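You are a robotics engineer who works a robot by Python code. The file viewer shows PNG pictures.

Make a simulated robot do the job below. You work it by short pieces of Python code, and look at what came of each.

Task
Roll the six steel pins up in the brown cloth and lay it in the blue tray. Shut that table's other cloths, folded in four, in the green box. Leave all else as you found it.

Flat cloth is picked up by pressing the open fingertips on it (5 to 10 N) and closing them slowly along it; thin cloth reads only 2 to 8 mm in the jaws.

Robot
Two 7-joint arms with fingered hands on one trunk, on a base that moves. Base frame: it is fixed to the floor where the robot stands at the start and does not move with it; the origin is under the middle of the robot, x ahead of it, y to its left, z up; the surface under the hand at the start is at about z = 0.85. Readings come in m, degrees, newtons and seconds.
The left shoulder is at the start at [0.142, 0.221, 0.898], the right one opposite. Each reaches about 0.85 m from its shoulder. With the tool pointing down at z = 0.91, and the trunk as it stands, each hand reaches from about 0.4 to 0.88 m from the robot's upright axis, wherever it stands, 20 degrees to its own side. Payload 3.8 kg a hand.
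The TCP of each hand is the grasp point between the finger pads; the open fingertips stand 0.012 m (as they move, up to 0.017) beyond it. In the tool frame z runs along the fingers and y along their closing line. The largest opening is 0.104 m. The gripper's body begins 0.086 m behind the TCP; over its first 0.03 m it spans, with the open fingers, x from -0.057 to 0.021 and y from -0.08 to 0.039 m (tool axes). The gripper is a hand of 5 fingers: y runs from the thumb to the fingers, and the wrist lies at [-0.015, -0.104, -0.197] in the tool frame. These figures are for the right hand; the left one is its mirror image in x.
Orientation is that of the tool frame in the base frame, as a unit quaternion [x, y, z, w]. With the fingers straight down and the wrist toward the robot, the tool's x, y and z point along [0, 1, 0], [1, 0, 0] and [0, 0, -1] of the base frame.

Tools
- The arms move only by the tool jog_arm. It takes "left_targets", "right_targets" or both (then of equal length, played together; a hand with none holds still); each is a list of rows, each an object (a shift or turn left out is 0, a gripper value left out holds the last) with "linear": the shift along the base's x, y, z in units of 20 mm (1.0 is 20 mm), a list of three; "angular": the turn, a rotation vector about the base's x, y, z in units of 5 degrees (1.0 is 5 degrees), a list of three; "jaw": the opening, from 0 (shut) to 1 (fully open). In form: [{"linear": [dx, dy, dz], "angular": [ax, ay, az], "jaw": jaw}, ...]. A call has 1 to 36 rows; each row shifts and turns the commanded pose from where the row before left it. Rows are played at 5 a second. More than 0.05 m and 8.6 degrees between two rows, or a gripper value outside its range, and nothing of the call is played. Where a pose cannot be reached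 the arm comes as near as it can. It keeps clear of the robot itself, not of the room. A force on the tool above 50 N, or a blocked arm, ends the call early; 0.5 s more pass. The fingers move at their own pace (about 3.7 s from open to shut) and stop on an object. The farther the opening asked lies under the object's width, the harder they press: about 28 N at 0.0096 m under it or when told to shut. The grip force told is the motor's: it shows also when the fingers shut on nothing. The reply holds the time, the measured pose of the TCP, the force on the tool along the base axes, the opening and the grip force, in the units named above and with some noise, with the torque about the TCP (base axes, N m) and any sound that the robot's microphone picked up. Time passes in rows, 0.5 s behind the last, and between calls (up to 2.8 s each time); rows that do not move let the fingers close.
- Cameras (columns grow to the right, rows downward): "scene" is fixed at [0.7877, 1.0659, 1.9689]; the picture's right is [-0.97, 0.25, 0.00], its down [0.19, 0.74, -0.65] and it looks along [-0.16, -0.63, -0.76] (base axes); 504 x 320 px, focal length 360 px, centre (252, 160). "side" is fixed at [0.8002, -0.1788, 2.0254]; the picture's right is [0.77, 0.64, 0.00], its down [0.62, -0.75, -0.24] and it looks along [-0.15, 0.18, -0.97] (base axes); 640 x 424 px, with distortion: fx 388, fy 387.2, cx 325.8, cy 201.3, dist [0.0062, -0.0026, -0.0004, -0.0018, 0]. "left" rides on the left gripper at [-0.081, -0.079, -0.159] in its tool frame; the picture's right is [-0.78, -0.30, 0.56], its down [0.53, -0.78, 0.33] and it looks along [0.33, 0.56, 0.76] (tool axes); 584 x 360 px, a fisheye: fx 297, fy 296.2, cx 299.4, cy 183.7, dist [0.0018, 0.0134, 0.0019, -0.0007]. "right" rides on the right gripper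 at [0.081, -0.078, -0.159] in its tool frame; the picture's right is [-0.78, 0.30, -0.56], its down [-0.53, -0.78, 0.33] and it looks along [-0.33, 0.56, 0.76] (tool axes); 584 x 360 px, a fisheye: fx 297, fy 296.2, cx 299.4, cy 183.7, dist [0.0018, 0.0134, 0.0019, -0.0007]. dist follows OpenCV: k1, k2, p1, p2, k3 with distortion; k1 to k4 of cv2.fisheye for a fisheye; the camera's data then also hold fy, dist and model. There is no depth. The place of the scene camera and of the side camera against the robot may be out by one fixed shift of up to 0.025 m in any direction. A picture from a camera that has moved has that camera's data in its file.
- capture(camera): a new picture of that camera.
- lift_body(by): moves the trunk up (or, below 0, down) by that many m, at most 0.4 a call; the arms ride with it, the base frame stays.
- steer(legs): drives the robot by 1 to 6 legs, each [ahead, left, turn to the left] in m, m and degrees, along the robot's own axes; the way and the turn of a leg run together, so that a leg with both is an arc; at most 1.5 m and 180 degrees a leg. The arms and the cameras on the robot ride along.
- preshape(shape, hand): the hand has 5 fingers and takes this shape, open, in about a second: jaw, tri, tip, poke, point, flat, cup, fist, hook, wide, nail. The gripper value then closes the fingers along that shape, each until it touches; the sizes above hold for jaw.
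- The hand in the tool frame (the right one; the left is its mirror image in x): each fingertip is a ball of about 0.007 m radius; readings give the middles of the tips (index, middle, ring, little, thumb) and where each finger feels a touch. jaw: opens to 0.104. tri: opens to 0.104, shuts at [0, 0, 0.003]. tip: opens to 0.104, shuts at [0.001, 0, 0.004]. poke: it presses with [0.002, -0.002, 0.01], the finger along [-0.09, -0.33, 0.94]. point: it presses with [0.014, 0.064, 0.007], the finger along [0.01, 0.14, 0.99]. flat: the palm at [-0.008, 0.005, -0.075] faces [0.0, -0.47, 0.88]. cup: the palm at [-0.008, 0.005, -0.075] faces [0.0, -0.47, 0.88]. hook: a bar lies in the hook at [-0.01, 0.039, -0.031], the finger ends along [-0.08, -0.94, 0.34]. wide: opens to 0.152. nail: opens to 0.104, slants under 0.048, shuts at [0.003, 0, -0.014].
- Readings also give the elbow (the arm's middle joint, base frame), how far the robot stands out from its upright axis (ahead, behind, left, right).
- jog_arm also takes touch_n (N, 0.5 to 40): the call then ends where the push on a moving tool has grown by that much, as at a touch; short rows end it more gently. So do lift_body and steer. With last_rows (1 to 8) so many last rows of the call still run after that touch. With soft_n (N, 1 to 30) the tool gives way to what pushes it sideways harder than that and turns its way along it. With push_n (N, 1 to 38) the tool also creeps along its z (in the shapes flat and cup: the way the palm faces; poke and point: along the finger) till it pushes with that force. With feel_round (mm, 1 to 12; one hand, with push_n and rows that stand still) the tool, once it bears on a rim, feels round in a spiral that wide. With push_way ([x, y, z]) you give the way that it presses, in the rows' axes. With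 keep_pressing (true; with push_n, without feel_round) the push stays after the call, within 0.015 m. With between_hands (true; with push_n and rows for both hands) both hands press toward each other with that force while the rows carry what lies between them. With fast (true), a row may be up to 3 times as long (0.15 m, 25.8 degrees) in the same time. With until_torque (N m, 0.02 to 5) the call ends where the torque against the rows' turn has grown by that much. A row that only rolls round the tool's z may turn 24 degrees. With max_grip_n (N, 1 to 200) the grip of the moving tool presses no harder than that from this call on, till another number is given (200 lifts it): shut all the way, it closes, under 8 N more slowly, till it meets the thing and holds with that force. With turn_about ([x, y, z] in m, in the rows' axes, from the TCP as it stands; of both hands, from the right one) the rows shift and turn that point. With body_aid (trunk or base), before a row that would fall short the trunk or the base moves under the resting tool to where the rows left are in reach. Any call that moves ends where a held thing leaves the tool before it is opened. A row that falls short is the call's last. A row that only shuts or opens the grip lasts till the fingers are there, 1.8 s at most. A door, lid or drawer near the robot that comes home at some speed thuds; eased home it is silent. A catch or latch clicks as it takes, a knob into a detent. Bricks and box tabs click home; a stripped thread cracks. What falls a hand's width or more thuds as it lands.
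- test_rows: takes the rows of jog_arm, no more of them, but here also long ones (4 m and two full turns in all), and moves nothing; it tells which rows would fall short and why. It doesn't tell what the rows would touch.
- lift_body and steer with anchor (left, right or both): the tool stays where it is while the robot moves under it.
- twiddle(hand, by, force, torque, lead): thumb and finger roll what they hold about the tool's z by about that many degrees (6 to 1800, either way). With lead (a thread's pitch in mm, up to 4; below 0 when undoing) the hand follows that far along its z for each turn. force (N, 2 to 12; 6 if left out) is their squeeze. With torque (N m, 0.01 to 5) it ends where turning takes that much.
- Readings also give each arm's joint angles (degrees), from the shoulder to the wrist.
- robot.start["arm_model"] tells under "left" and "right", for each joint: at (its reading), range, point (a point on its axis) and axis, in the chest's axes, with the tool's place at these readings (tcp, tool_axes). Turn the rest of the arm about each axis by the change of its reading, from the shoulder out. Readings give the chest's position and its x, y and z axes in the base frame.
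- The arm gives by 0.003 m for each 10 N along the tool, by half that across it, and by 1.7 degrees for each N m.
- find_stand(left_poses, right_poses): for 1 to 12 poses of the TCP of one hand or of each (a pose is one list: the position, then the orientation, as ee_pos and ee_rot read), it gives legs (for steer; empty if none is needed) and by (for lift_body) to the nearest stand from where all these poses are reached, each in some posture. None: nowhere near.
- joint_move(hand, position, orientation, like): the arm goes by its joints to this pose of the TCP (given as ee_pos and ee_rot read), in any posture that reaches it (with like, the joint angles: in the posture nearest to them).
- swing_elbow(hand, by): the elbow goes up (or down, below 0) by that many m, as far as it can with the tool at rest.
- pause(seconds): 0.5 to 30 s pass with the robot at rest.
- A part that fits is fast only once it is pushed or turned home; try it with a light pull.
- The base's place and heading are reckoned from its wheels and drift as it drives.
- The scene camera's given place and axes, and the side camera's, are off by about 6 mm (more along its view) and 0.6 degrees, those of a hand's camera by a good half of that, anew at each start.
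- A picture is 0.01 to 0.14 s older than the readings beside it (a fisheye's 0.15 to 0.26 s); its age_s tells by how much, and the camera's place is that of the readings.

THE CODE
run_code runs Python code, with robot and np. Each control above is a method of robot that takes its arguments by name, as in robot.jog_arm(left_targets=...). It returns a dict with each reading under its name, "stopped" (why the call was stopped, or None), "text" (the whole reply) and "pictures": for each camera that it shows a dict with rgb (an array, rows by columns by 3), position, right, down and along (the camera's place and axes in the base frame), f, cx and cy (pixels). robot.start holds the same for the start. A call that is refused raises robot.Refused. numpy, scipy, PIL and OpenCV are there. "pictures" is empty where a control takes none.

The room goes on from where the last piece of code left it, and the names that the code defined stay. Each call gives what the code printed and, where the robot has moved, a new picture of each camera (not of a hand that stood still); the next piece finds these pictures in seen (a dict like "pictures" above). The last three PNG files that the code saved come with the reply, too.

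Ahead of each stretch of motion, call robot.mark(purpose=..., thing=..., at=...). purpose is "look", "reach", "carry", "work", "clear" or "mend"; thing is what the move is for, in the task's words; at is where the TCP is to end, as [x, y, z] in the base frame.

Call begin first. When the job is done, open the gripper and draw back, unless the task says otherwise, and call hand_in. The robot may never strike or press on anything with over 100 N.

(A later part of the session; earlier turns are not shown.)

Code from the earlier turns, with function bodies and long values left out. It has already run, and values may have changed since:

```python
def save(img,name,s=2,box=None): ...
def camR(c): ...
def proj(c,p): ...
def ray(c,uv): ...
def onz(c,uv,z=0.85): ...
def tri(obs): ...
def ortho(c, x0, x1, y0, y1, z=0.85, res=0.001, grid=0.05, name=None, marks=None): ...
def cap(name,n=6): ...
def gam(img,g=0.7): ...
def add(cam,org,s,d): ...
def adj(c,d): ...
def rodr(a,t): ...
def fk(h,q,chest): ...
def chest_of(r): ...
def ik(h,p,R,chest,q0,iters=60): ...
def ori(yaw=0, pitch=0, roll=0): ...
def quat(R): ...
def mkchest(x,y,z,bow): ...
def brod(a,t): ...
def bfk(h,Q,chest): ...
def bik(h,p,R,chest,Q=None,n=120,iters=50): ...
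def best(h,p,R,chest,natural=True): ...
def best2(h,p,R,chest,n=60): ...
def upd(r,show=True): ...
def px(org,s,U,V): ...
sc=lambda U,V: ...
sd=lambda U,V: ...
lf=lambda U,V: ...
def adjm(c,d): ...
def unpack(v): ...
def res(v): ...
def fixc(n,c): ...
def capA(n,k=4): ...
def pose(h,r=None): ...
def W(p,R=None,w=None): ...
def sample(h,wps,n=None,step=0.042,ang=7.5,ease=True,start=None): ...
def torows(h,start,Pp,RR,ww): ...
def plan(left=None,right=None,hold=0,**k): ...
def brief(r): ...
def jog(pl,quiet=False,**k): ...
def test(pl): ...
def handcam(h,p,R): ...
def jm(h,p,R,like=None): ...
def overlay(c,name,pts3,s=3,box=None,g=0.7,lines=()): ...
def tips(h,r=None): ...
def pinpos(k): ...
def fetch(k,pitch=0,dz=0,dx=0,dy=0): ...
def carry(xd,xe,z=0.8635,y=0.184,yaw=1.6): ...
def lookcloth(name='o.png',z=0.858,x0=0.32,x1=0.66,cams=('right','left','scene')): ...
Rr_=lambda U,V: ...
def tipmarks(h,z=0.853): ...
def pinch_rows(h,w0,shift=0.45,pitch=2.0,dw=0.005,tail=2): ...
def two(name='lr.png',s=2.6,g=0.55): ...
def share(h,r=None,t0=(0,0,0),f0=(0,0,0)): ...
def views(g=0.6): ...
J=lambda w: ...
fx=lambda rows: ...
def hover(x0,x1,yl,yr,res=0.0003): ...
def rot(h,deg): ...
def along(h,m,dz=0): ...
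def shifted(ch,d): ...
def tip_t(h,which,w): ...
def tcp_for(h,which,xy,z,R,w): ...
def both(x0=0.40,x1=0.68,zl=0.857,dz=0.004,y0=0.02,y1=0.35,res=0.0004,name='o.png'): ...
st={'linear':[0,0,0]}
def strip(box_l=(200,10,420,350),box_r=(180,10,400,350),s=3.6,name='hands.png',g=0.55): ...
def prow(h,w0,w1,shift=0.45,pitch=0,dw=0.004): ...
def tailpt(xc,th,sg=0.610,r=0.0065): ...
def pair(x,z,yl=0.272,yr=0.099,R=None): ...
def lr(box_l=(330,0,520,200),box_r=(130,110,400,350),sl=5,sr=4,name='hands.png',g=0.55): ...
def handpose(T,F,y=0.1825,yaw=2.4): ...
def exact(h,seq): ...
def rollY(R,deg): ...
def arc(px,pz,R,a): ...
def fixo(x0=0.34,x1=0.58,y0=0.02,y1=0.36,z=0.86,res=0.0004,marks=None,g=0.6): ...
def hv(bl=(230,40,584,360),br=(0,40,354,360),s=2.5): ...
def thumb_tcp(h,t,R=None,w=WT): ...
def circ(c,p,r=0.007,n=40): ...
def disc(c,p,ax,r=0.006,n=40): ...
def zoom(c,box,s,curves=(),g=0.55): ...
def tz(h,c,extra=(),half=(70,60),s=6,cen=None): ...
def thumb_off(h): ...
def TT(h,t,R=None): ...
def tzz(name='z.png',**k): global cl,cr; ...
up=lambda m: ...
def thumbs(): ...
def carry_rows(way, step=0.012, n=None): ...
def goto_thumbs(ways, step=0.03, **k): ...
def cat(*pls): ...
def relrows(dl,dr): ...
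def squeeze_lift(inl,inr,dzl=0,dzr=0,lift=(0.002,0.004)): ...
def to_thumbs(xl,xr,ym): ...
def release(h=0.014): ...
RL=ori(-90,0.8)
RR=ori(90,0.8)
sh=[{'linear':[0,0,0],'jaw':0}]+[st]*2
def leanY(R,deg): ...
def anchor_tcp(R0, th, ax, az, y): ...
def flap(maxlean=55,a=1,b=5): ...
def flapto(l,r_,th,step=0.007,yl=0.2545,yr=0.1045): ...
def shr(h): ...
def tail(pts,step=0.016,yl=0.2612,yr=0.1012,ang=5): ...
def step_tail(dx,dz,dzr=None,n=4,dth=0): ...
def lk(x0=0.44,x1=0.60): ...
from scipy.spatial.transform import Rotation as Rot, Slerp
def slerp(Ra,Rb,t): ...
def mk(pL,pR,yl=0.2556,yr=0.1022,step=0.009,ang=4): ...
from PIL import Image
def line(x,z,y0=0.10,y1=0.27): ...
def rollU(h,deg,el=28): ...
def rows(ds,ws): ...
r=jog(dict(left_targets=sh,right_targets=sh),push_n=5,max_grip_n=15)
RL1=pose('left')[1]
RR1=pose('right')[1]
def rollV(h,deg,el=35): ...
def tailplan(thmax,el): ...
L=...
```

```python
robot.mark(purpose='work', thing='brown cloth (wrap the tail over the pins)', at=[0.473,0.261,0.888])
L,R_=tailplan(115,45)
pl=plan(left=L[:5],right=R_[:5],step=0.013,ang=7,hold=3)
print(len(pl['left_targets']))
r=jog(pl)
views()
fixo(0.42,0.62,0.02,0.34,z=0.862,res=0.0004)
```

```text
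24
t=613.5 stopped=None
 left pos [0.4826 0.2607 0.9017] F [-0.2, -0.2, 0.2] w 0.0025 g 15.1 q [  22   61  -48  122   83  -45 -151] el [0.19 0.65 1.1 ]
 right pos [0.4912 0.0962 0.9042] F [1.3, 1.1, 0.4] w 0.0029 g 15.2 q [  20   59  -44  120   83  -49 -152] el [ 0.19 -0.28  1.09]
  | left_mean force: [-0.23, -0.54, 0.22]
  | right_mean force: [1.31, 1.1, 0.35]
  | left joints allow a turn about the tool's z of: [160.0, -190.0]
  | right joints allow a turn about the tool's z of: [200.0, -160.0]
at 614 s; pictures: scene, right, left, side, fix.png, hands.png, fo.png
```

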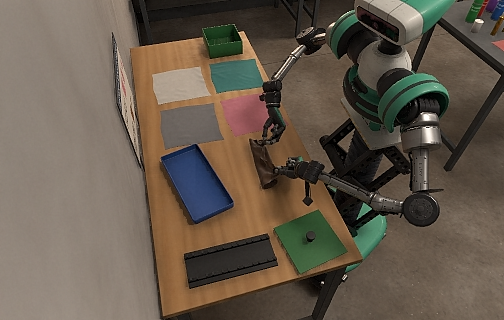

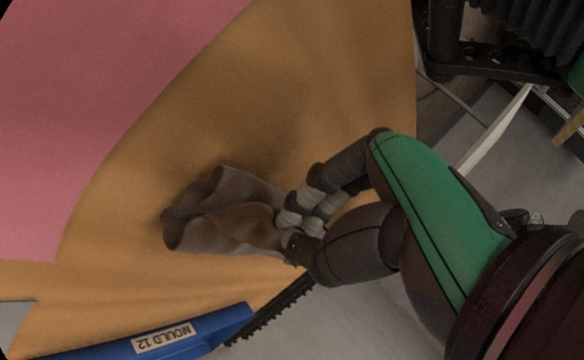

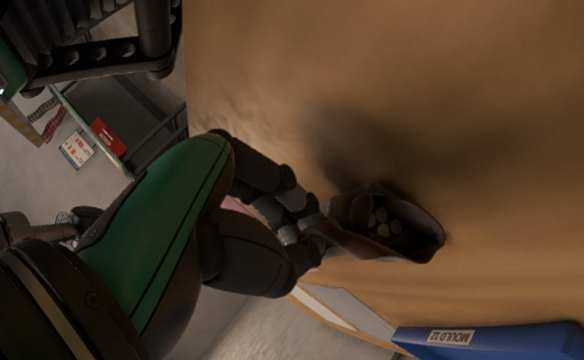

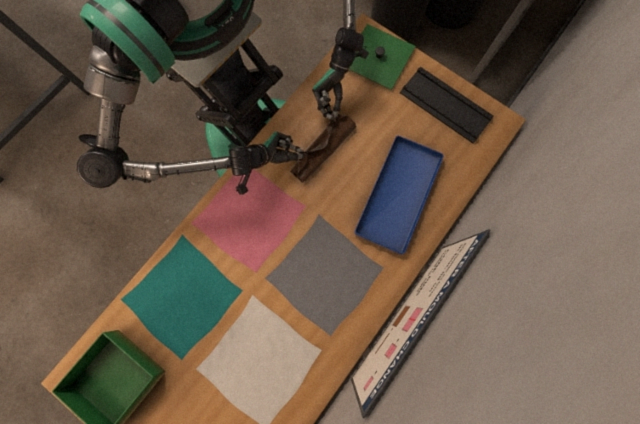

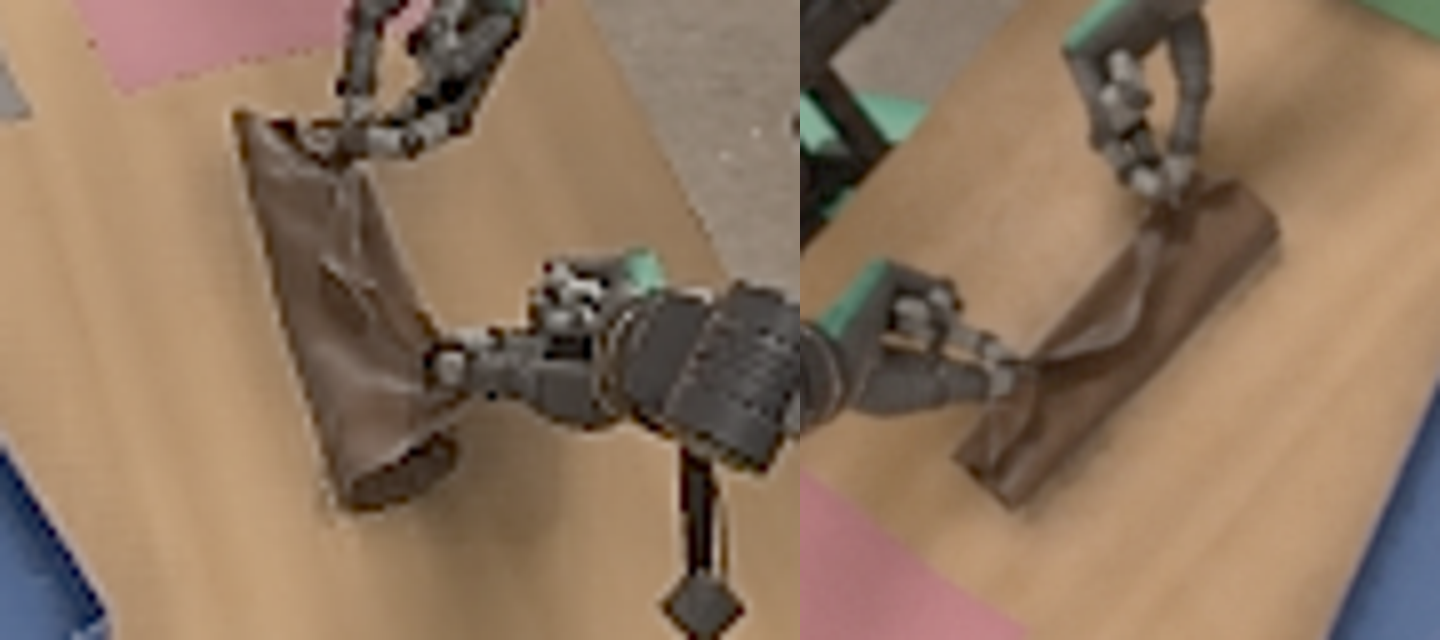

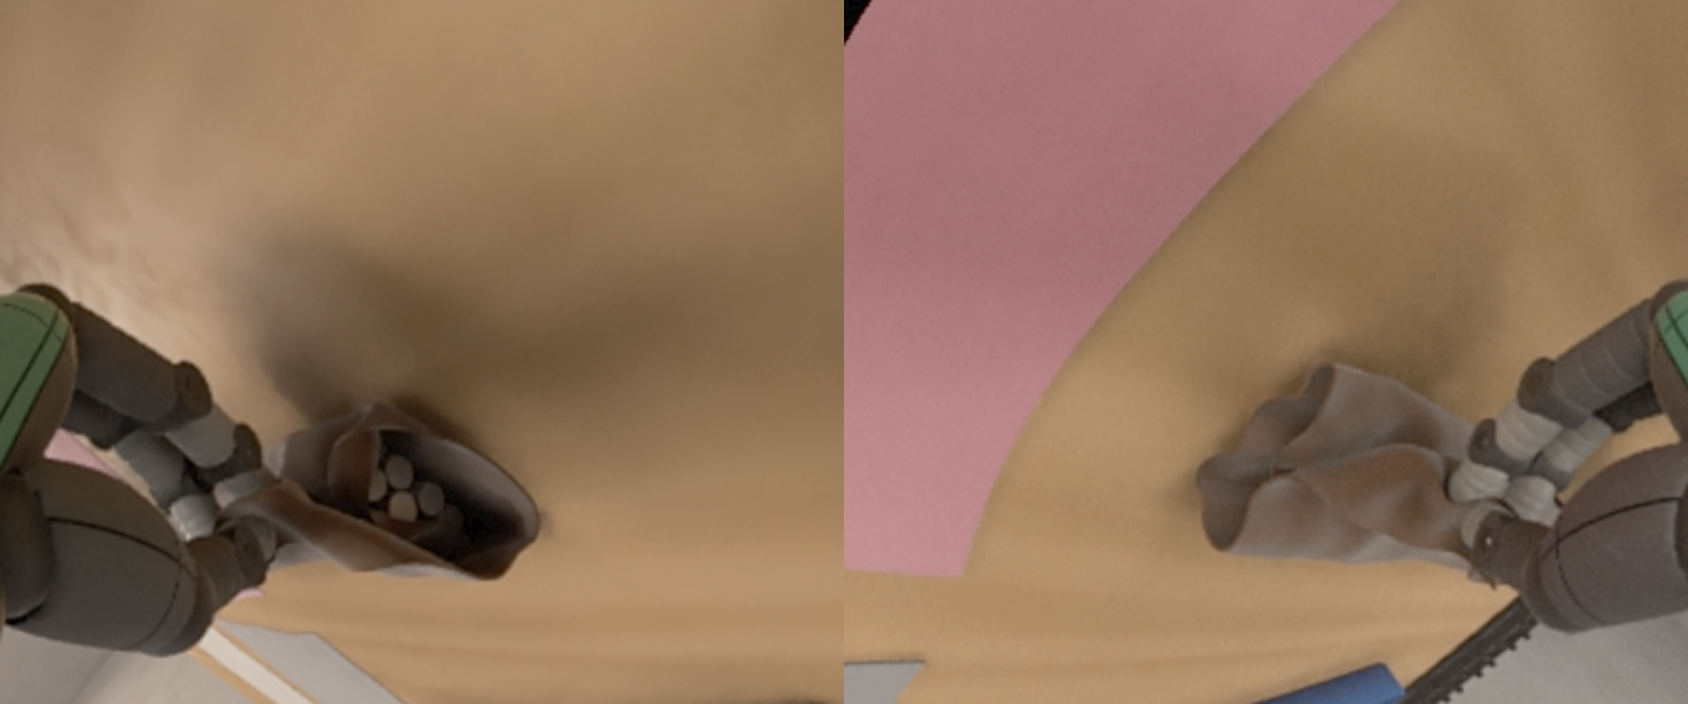

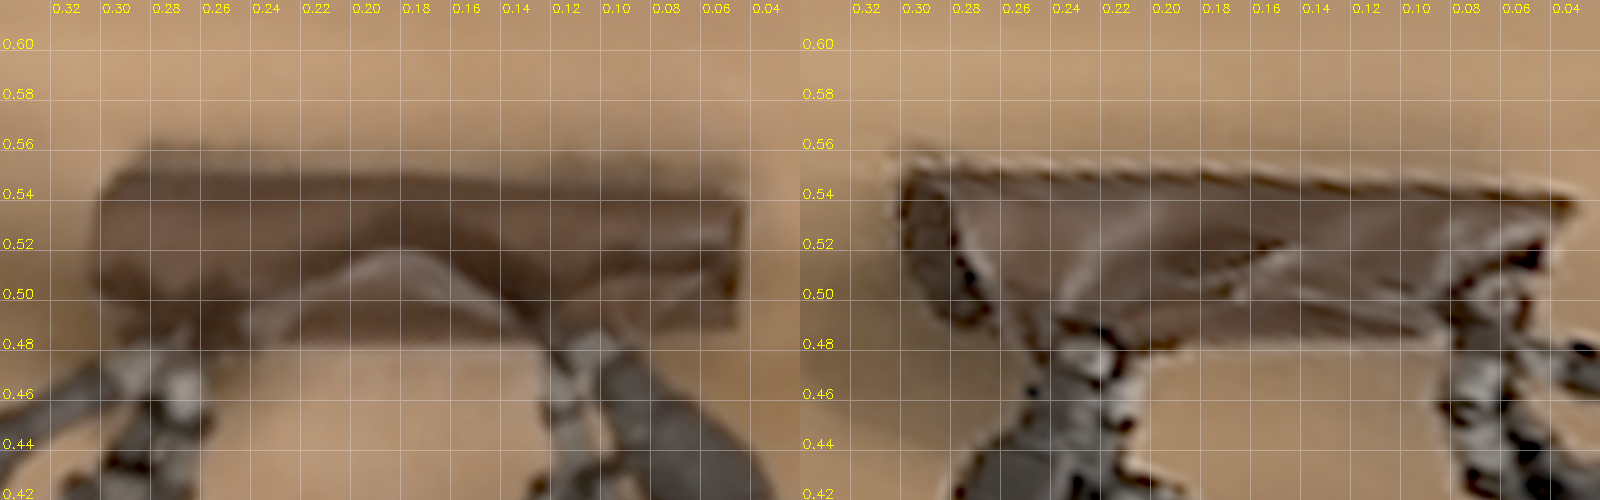

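```python
L=[W((0.475,0.268,0.890),rollV('left',-115,45))]
R_=[W((0.483,0.089,0.894),rollV('right',-115,45))]
pl=plan(left=L,right=R_,step=0.004,ang=5,hold=3)
r=jog(pl)
fixo(0.42,0.62,0.02,0.34,z=0.862,res=0.0004)
cl=capA('left',6); cr=capA('right',6)
a=zoom(cl,(260,140,480,320),4); b=zoom(cr,(120,140,340,320),4)
Image.fromarray(np.hstack([a,b])).save('z.png')
```

```text
t=615.8 stopped=None
 left pos [0.4751 0.2675 0.8903] F [-0.2, -1.5, 0.0] w 0.0025 g 14.7 q [  23   64  -52  120   90  -41 -172] el [0.19 0.66 1.11]
 right pos [0.4834 0.0875 0.8946] F [1.4, 2.0, 0.3] w 0.0029 g 15.2 q [  16   60  -42  119   88  -47 -172] el [ 0.17 -0.28  1.1 ]
  | left_mean force: [-0.2, -1.6, -0.07]
  | right_mean force: [1.34, 1.95, 0.2]
  | left joints allow a turn about the tool's z of: [170.0, 0.0]
  | right joints allow a turn about the tool's z of: [0.0, -170.0]
at 617 s; pictures: scene, right, left, side, fo.png, z.png
```

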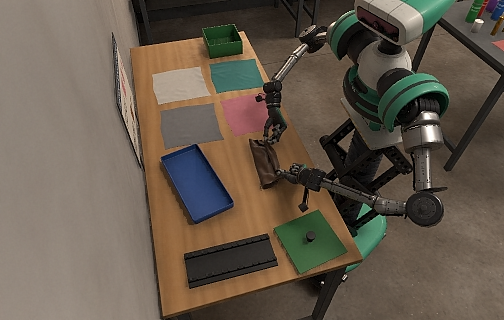

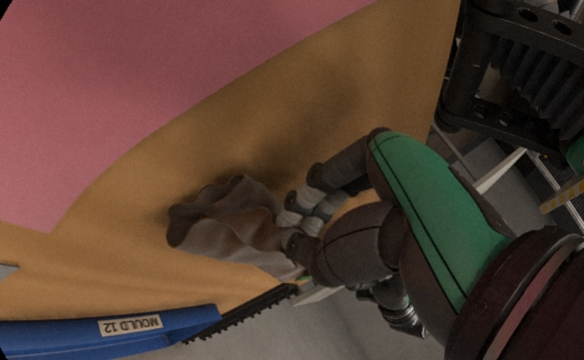

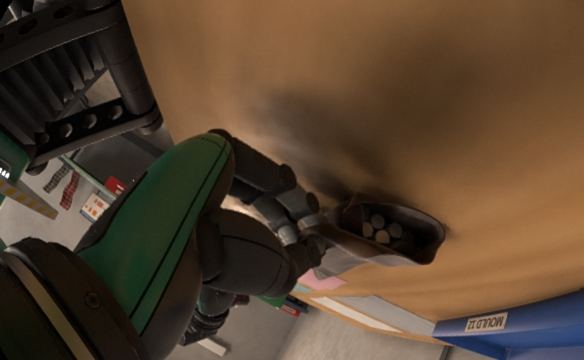

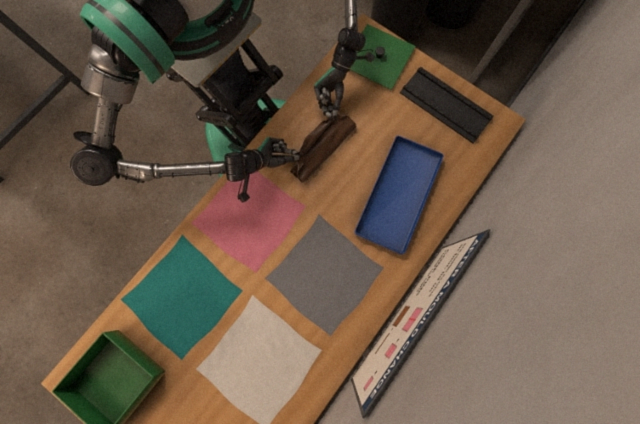

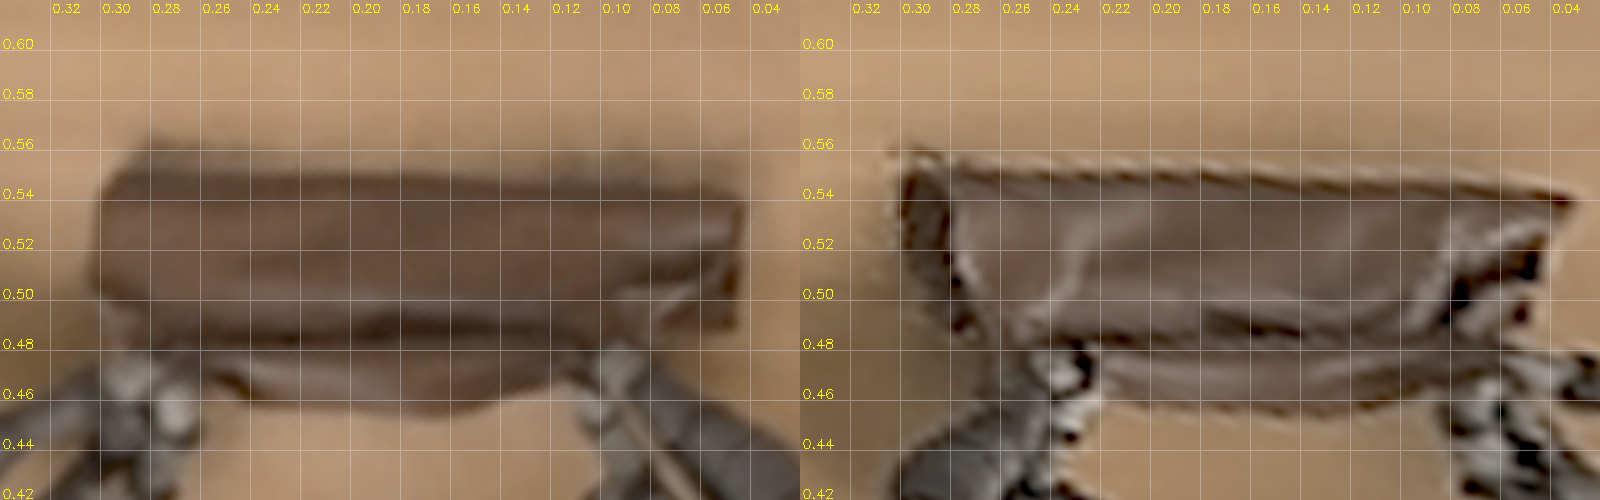

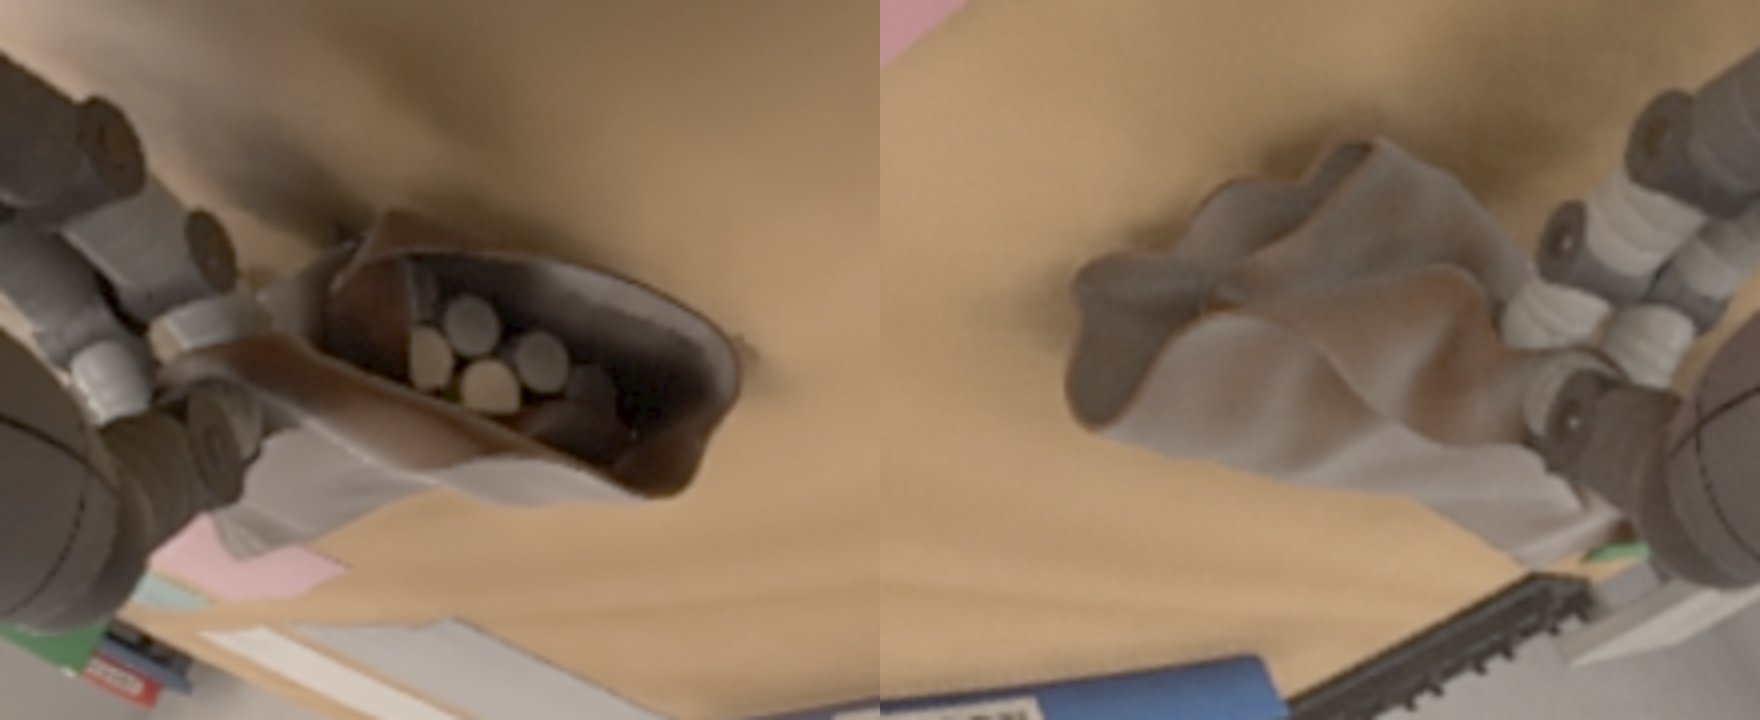

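```python
pl=relrows([(-0.0015,-0.0003,-0.002)]*4+[(0,0,0)]*3,[(-0.0015,0.0003,-0.002)]*4+[(0,0,0)]*3)
r=jog(pl)
fixo(0.42,0.62,0.02,0.34,z=0.862,res=0.0004)
cl=capA('left',6); cr=capA('right',6)
a=zoom(cl,(260,140,480,320),4); b=zoom(cr,(120,140,340,320),4)
Image.fromarray(np.hstack([a,b])).save('z.png')
print(tips('left')[[0,1,4]],tips('right')[[0,1,4]])
```

```text
t=620.6 stopped=None
 left pos [0.4736 0.2698 0.8875] F [-0.4, -1.1, -0.2] w 0.0025 g 15.0 q [  26   66  -57  120   92  -38 -173] el [0.19 0.66 1.12]
 right pos [0.4834 0.0874 0.8946] F [1.3, 2.2, 0.1] w 0.0029 g 15.0 q [  16   60  -42  119   88  -47 -172] el [ 0.17 -0.28  1.1 ]
  | right hand out of reach, approached as far as the arm can: row 1 (row 1: joint 7 at its end (1 is at the shoulder); short by 0.004 m and 1.0 degrees)
  | left joints allow a turn about the tool's z of: [170.0, 0.0]
  | right joints allow a turn about the tool's z of: [0.0, -170.0]
[[0.4753 0.2708 0.8747]
 [0.4688 0.261  0.8899]
 [0.4775 0.2717 0.8892]] [[0.485  0.0864 0.8827]
 [0.477  0.0965 0.8943]
 [0.4873 0.0866 0.8966]]
at 622 s; pictures: scene, side, fo.png, z.png
```

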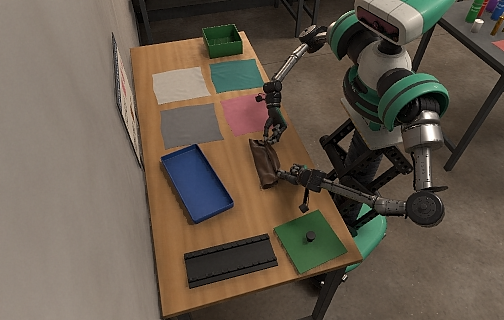

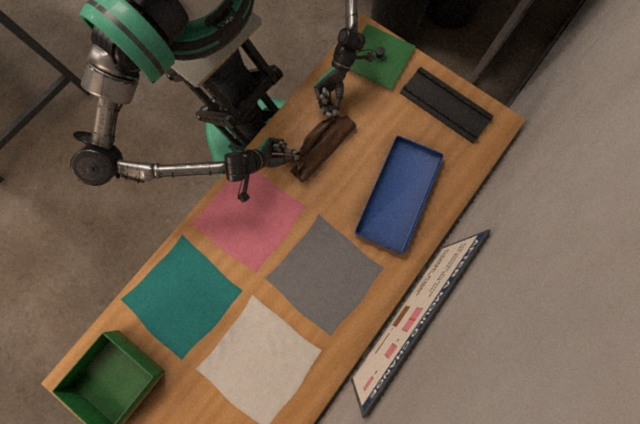

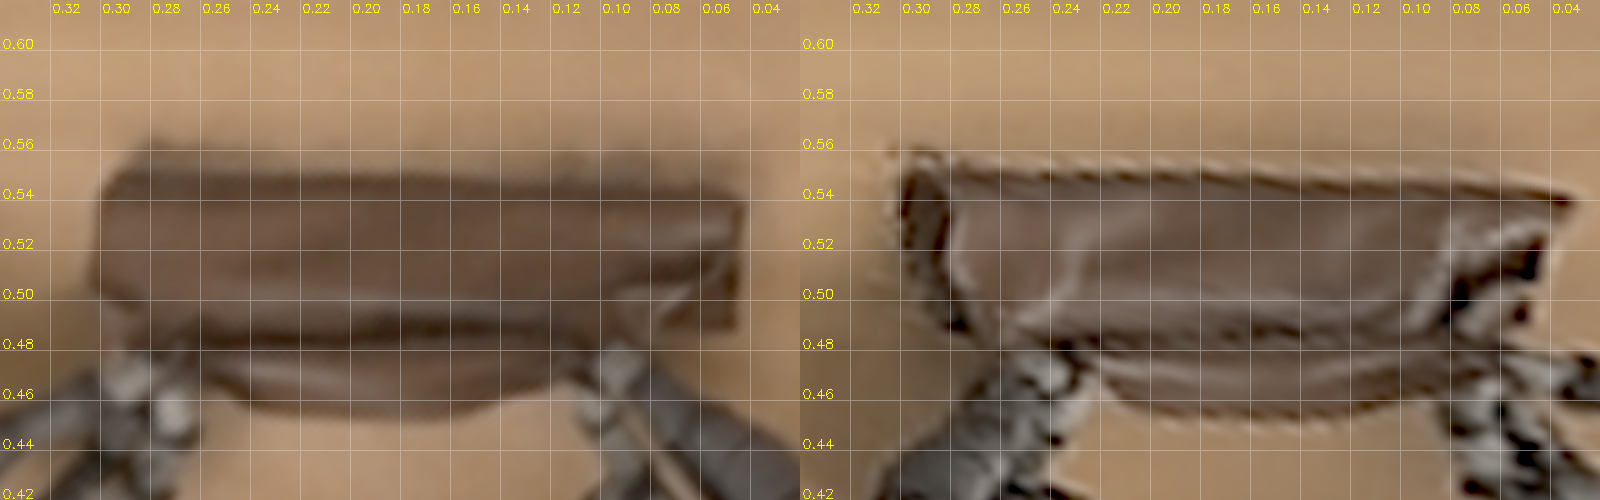

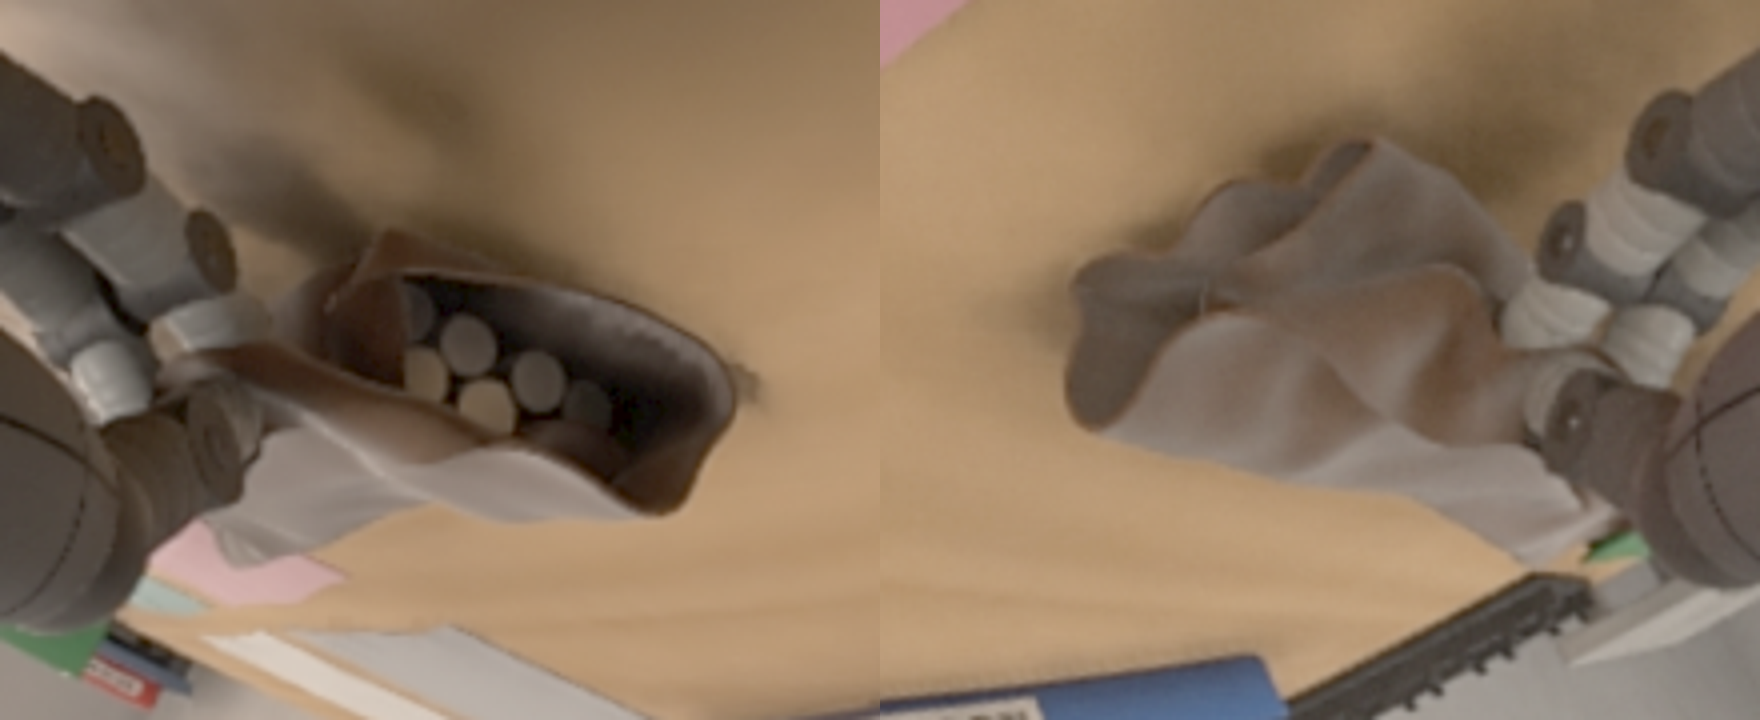

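```python
L=[W((0.467,0.2675,0.882),rollV('left',-103,43))]
R_=[W((0.475,0.0895,0.887),rollV('right',-103,43))]
pl=plan(left=L,right=R_,step=0.003,ang=3,hold=3)
print(robot.test_rows(**pl)['text'][:200])
```

```text
every row is in reach
left fingertips at the last pose, as now bent (base frame): [[0.467, 0.267, 0.869], [0.464, 0.256, 0.885], [0.422, 0.29, 0.93], [0.417, 0.285, 0.941], [0.471, 0.267, 0.883]]
righ
at 625 s; pictures: scene, side
```

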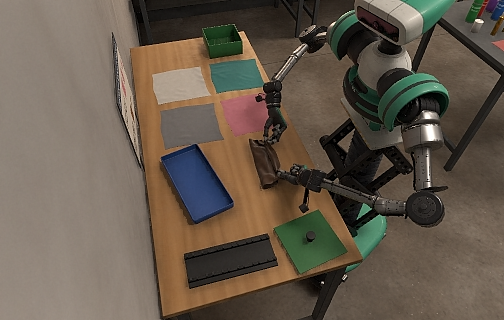

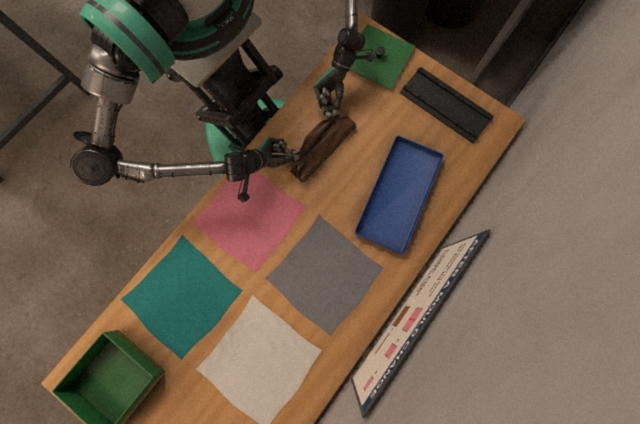

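```python
def look_roll():
    fixo(0.42,0.62,0.02,0.34,z=0.862,res=0.0004)
    cl=capA('left',6); cr=capA('right',6)
    a=zoom(cl,(260,140,480,320),4); b=zoom(cr,(120,140,340,320),4)
    Image.fromarray(np.hstack([a,b])).save('z.png')
r=jog(pl)
look_roll()
```

```text
t=630.1 stopped=None
 left pos [0.4677 0.2656 0.8823] F [0.1, -0.1, -0.3] w 0.0025 g 15.5 q [  29   64  -58  121   85  -43 -154] el [0.2  0.65 1.12]
 right pos [0.4751 0.089  0.8871] F [1.3, 1.1, 0.1] w 0.0029 g 14.9 q [  18   59  -43  120   83  -51 -157] el [ 0.18 -0.28  1.09]
  | left_mean force: [0.13, -0.32, -0.29]
  | right_mean force: [1.24, 1.21, 0.17]
  | left joints allow a turn about the tool's z of: [160.0, -210.0]
  | right joints allow a turn about the tool's z of: [210.0, -160.0]
at 631 s; pictures: scene, right, left, side, fo.png, z.png
```

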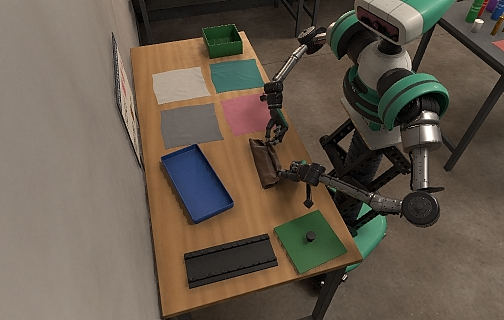

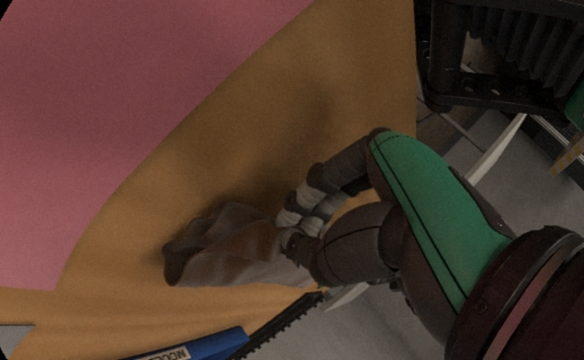

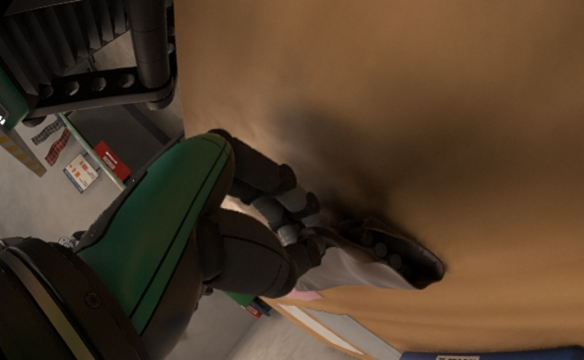

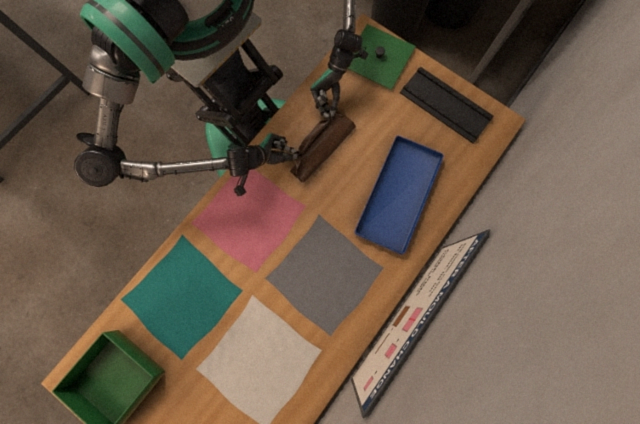

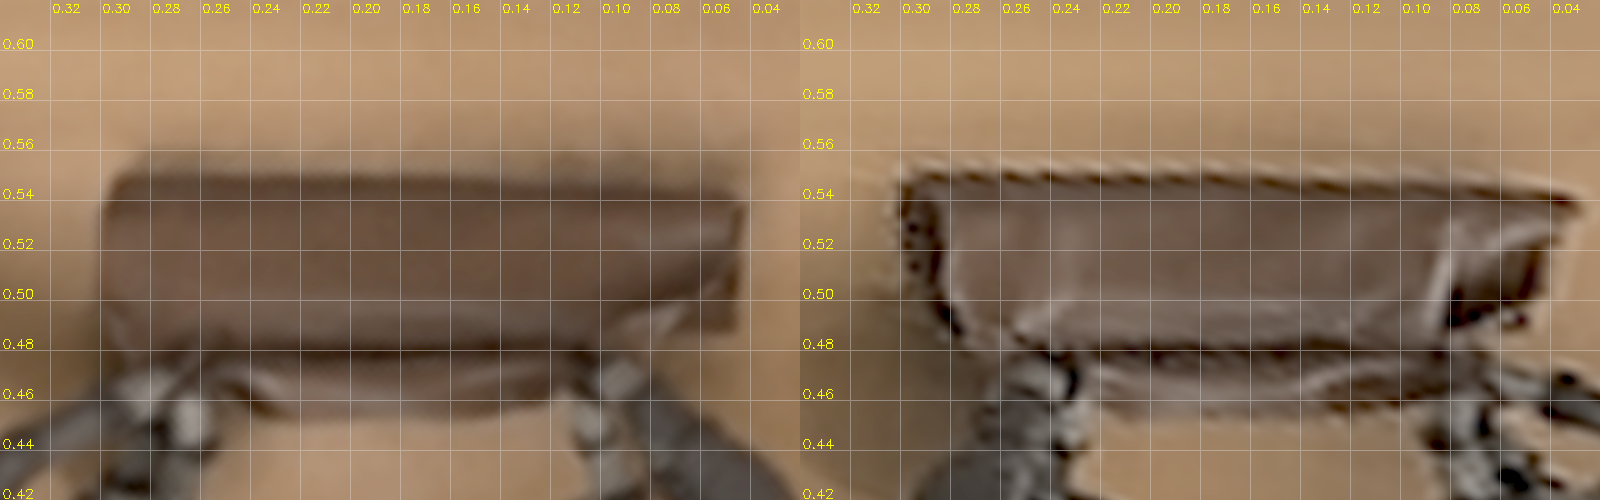

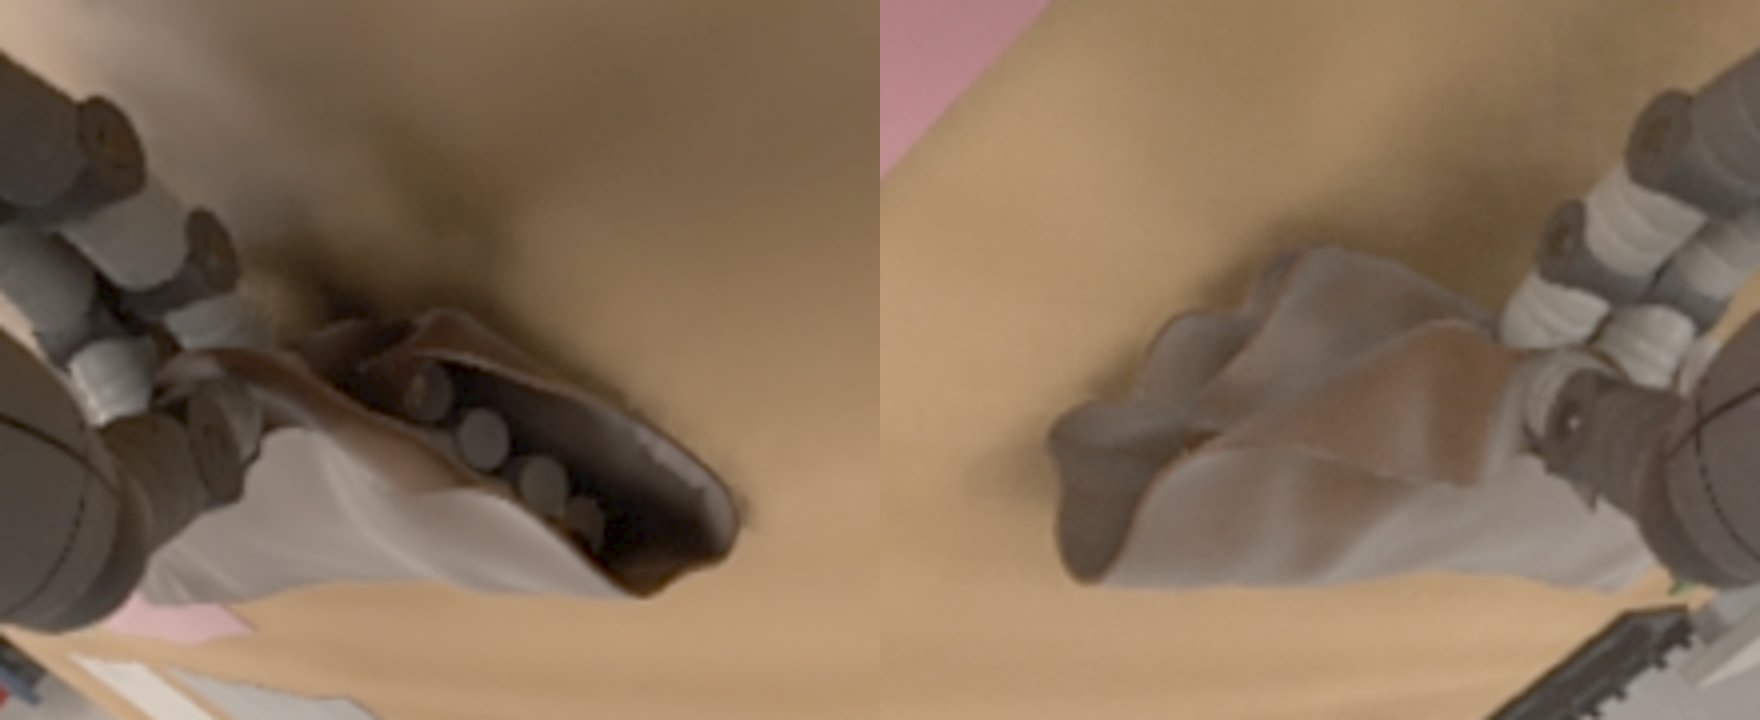

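```python
pl=relrows([(0,0.0006,0)]*3+[(0,0,0)]*3,[(-0.0015,-0.0004,-0.0003)]*3+[(0,0,0)]*3)
r=jog(pl)
look_roll()
```

```text
t=635.4 stopped=None
 left pos [0.4674 0.2671 0.8816] F [0.2, -1.0, -0.2] w 0.0025 g 15.4 q [  29   64  -58  121   85  -43 -155] el [0.2  0.65 1.12]
 right pos [0.4703 0.0883 0.886 ] F [1.6, 1.5, 0.3] w 0.0029 g 15.7 q [  17   60  -43  121   83  -50 -157] el [ 0.18 -0.28  1.09]
  | left_mean force: [0.22, -0.92, -0.17]
  | right_mean force: [1.55, 1.28, 0.32]
  | left joints allow a turn about the tool's z of: [160.0, -210.0]
  | right joints allow a turn about the tool's z of: [210.0, -160.0]
at 637 s; pictures: scene, right, side, fo.png, z.png
```

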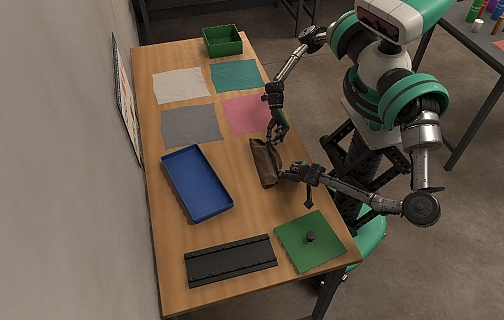

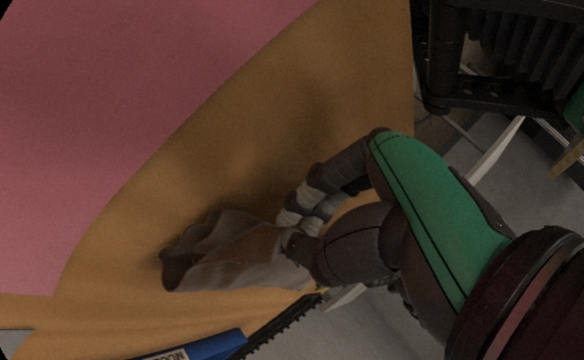

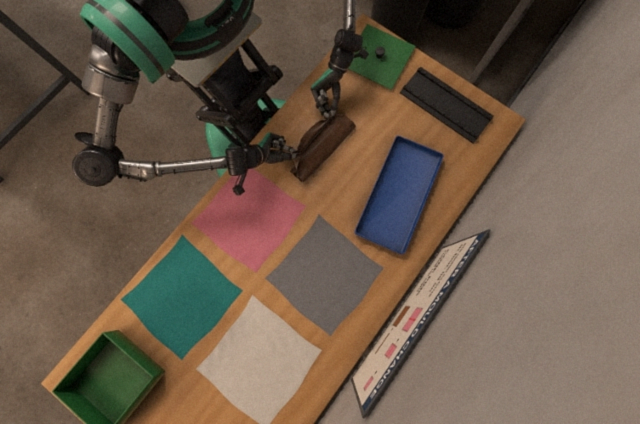

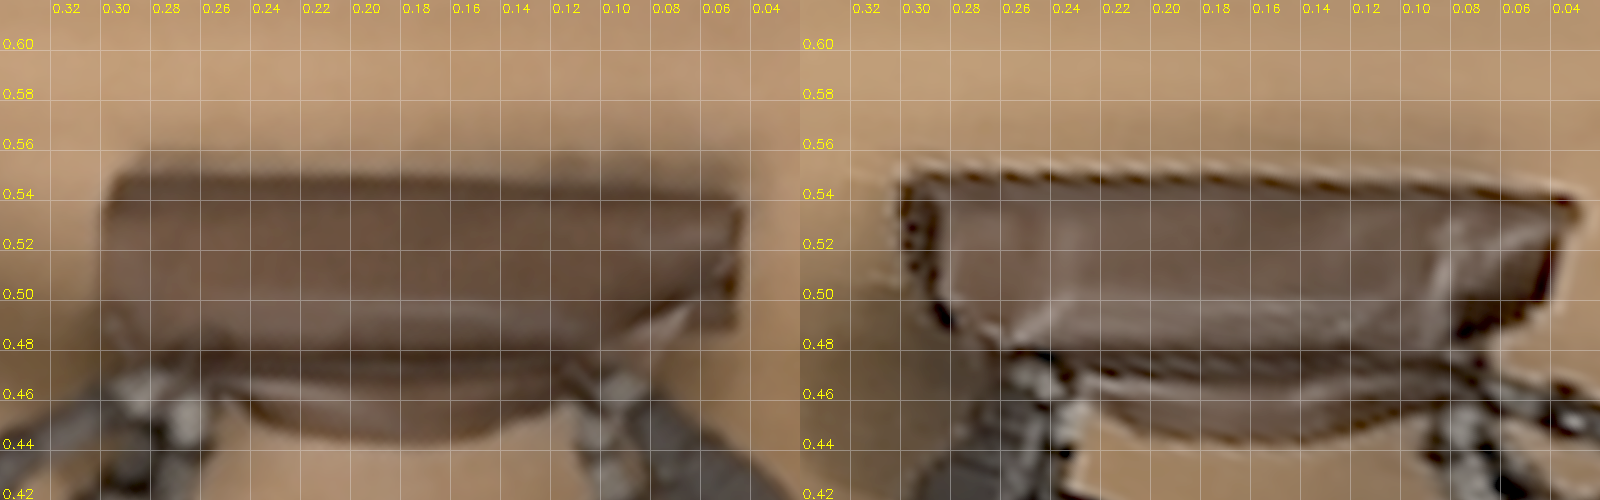

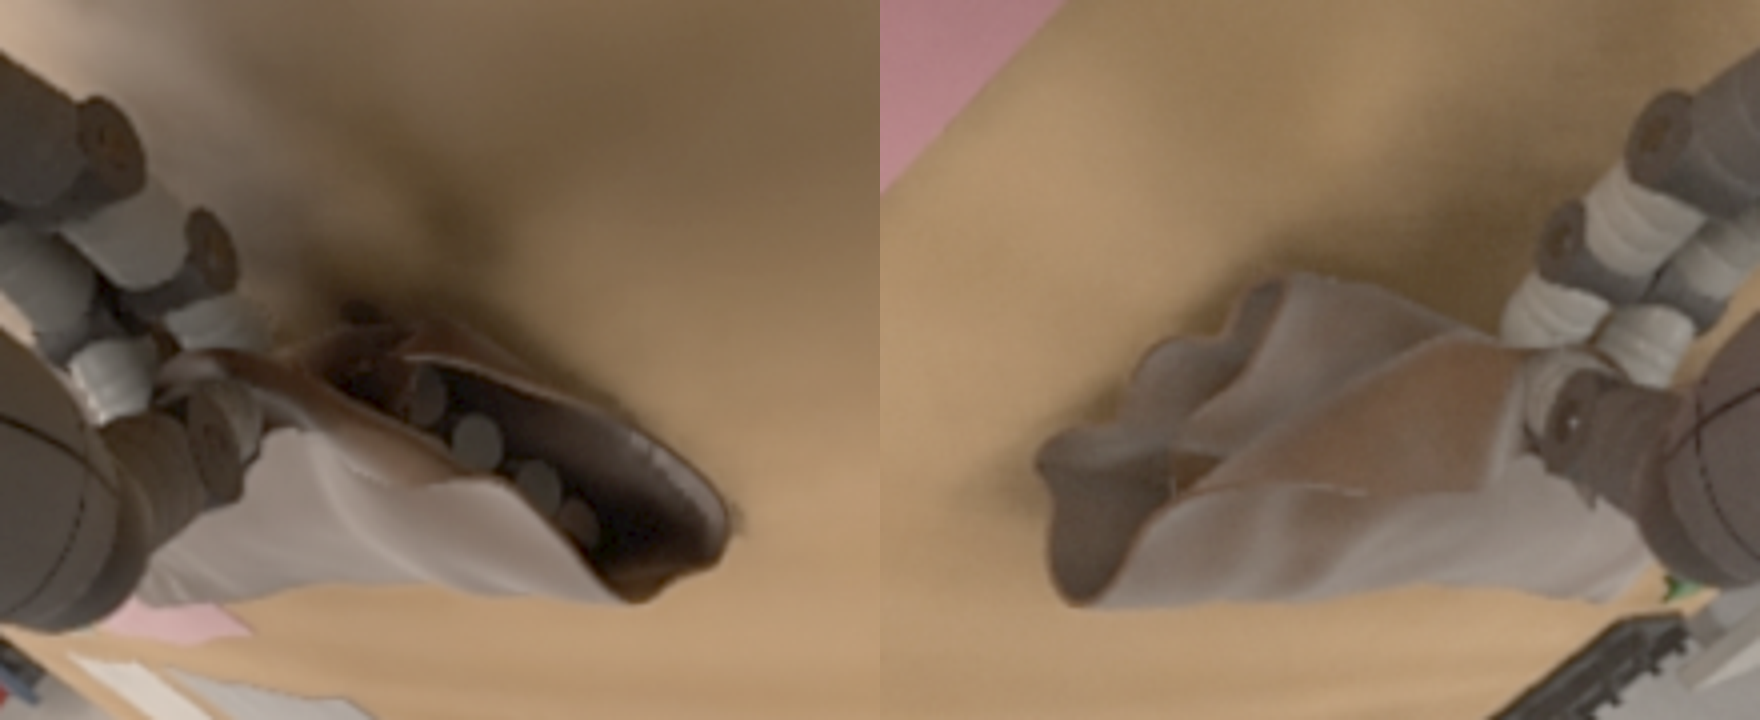

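```python
robot.mark(purpose='clear', thing='brown cloth (tail)', at=[0.455,0.305,0.905])
def rowsA(ds,ws,h,da):
    s=1 if h=='left' else -1
    u=np.array([0,s*np.sin(np.radians(43)),np.cos(np.radians(43))])*s
    return [dict(linear=[float(v)/0.02 for v in d],jaw=float(w)/0.104,angular=list(u*a/5)) for d,w,a in zip(ds,ws,da)]
dl=[(0,0,0),(0,0,0.001),(-0.002,0.003,0.001),(-0.003,0.007,0.002),(-0.003,0.010,0.003),(-0.002,0.010,0.006),(0,0.008,0.008)]
ws=[0.014,0.018,0.022,0.026,0.03,0.034,0.038]; da=[0,0,0,1,3,5,6]
r=jog(dict(left_targets=rowsA(dl,ws,'left',da),right_targets=rowsA([(a,-b,c) for a,b,c in dl],ws,'right',da)))
views()
fixo(0.42,0.62,0.02,0.34,z=0.860,res=0.0004)
```

```text
t=639.4 stopped=None
 left pos [0.457  0.3055 0.9029] F [0.4, -0.4, 0.4] w 0.0364 g 0.0 q [  28   72  -55  126   91  -43 -141] el [0.18 0.67 1.15]
 right pos [0.46  0.05  0.907] F [1.0, 0.9, 0.1] w 0.0390 g 0.1 q [  15   68  -39  126   89  -50 -142] el [ 0.16 -0.31  1.13]
  | left joints allow a turn about the tool's z of: [160.0, -190.0]
  | right joints allow a turn about the tool's z of: [190.0, -160.0]
at 639 s; pictures: scene, right, left, side, fix.png, hands.png, fo.png
```

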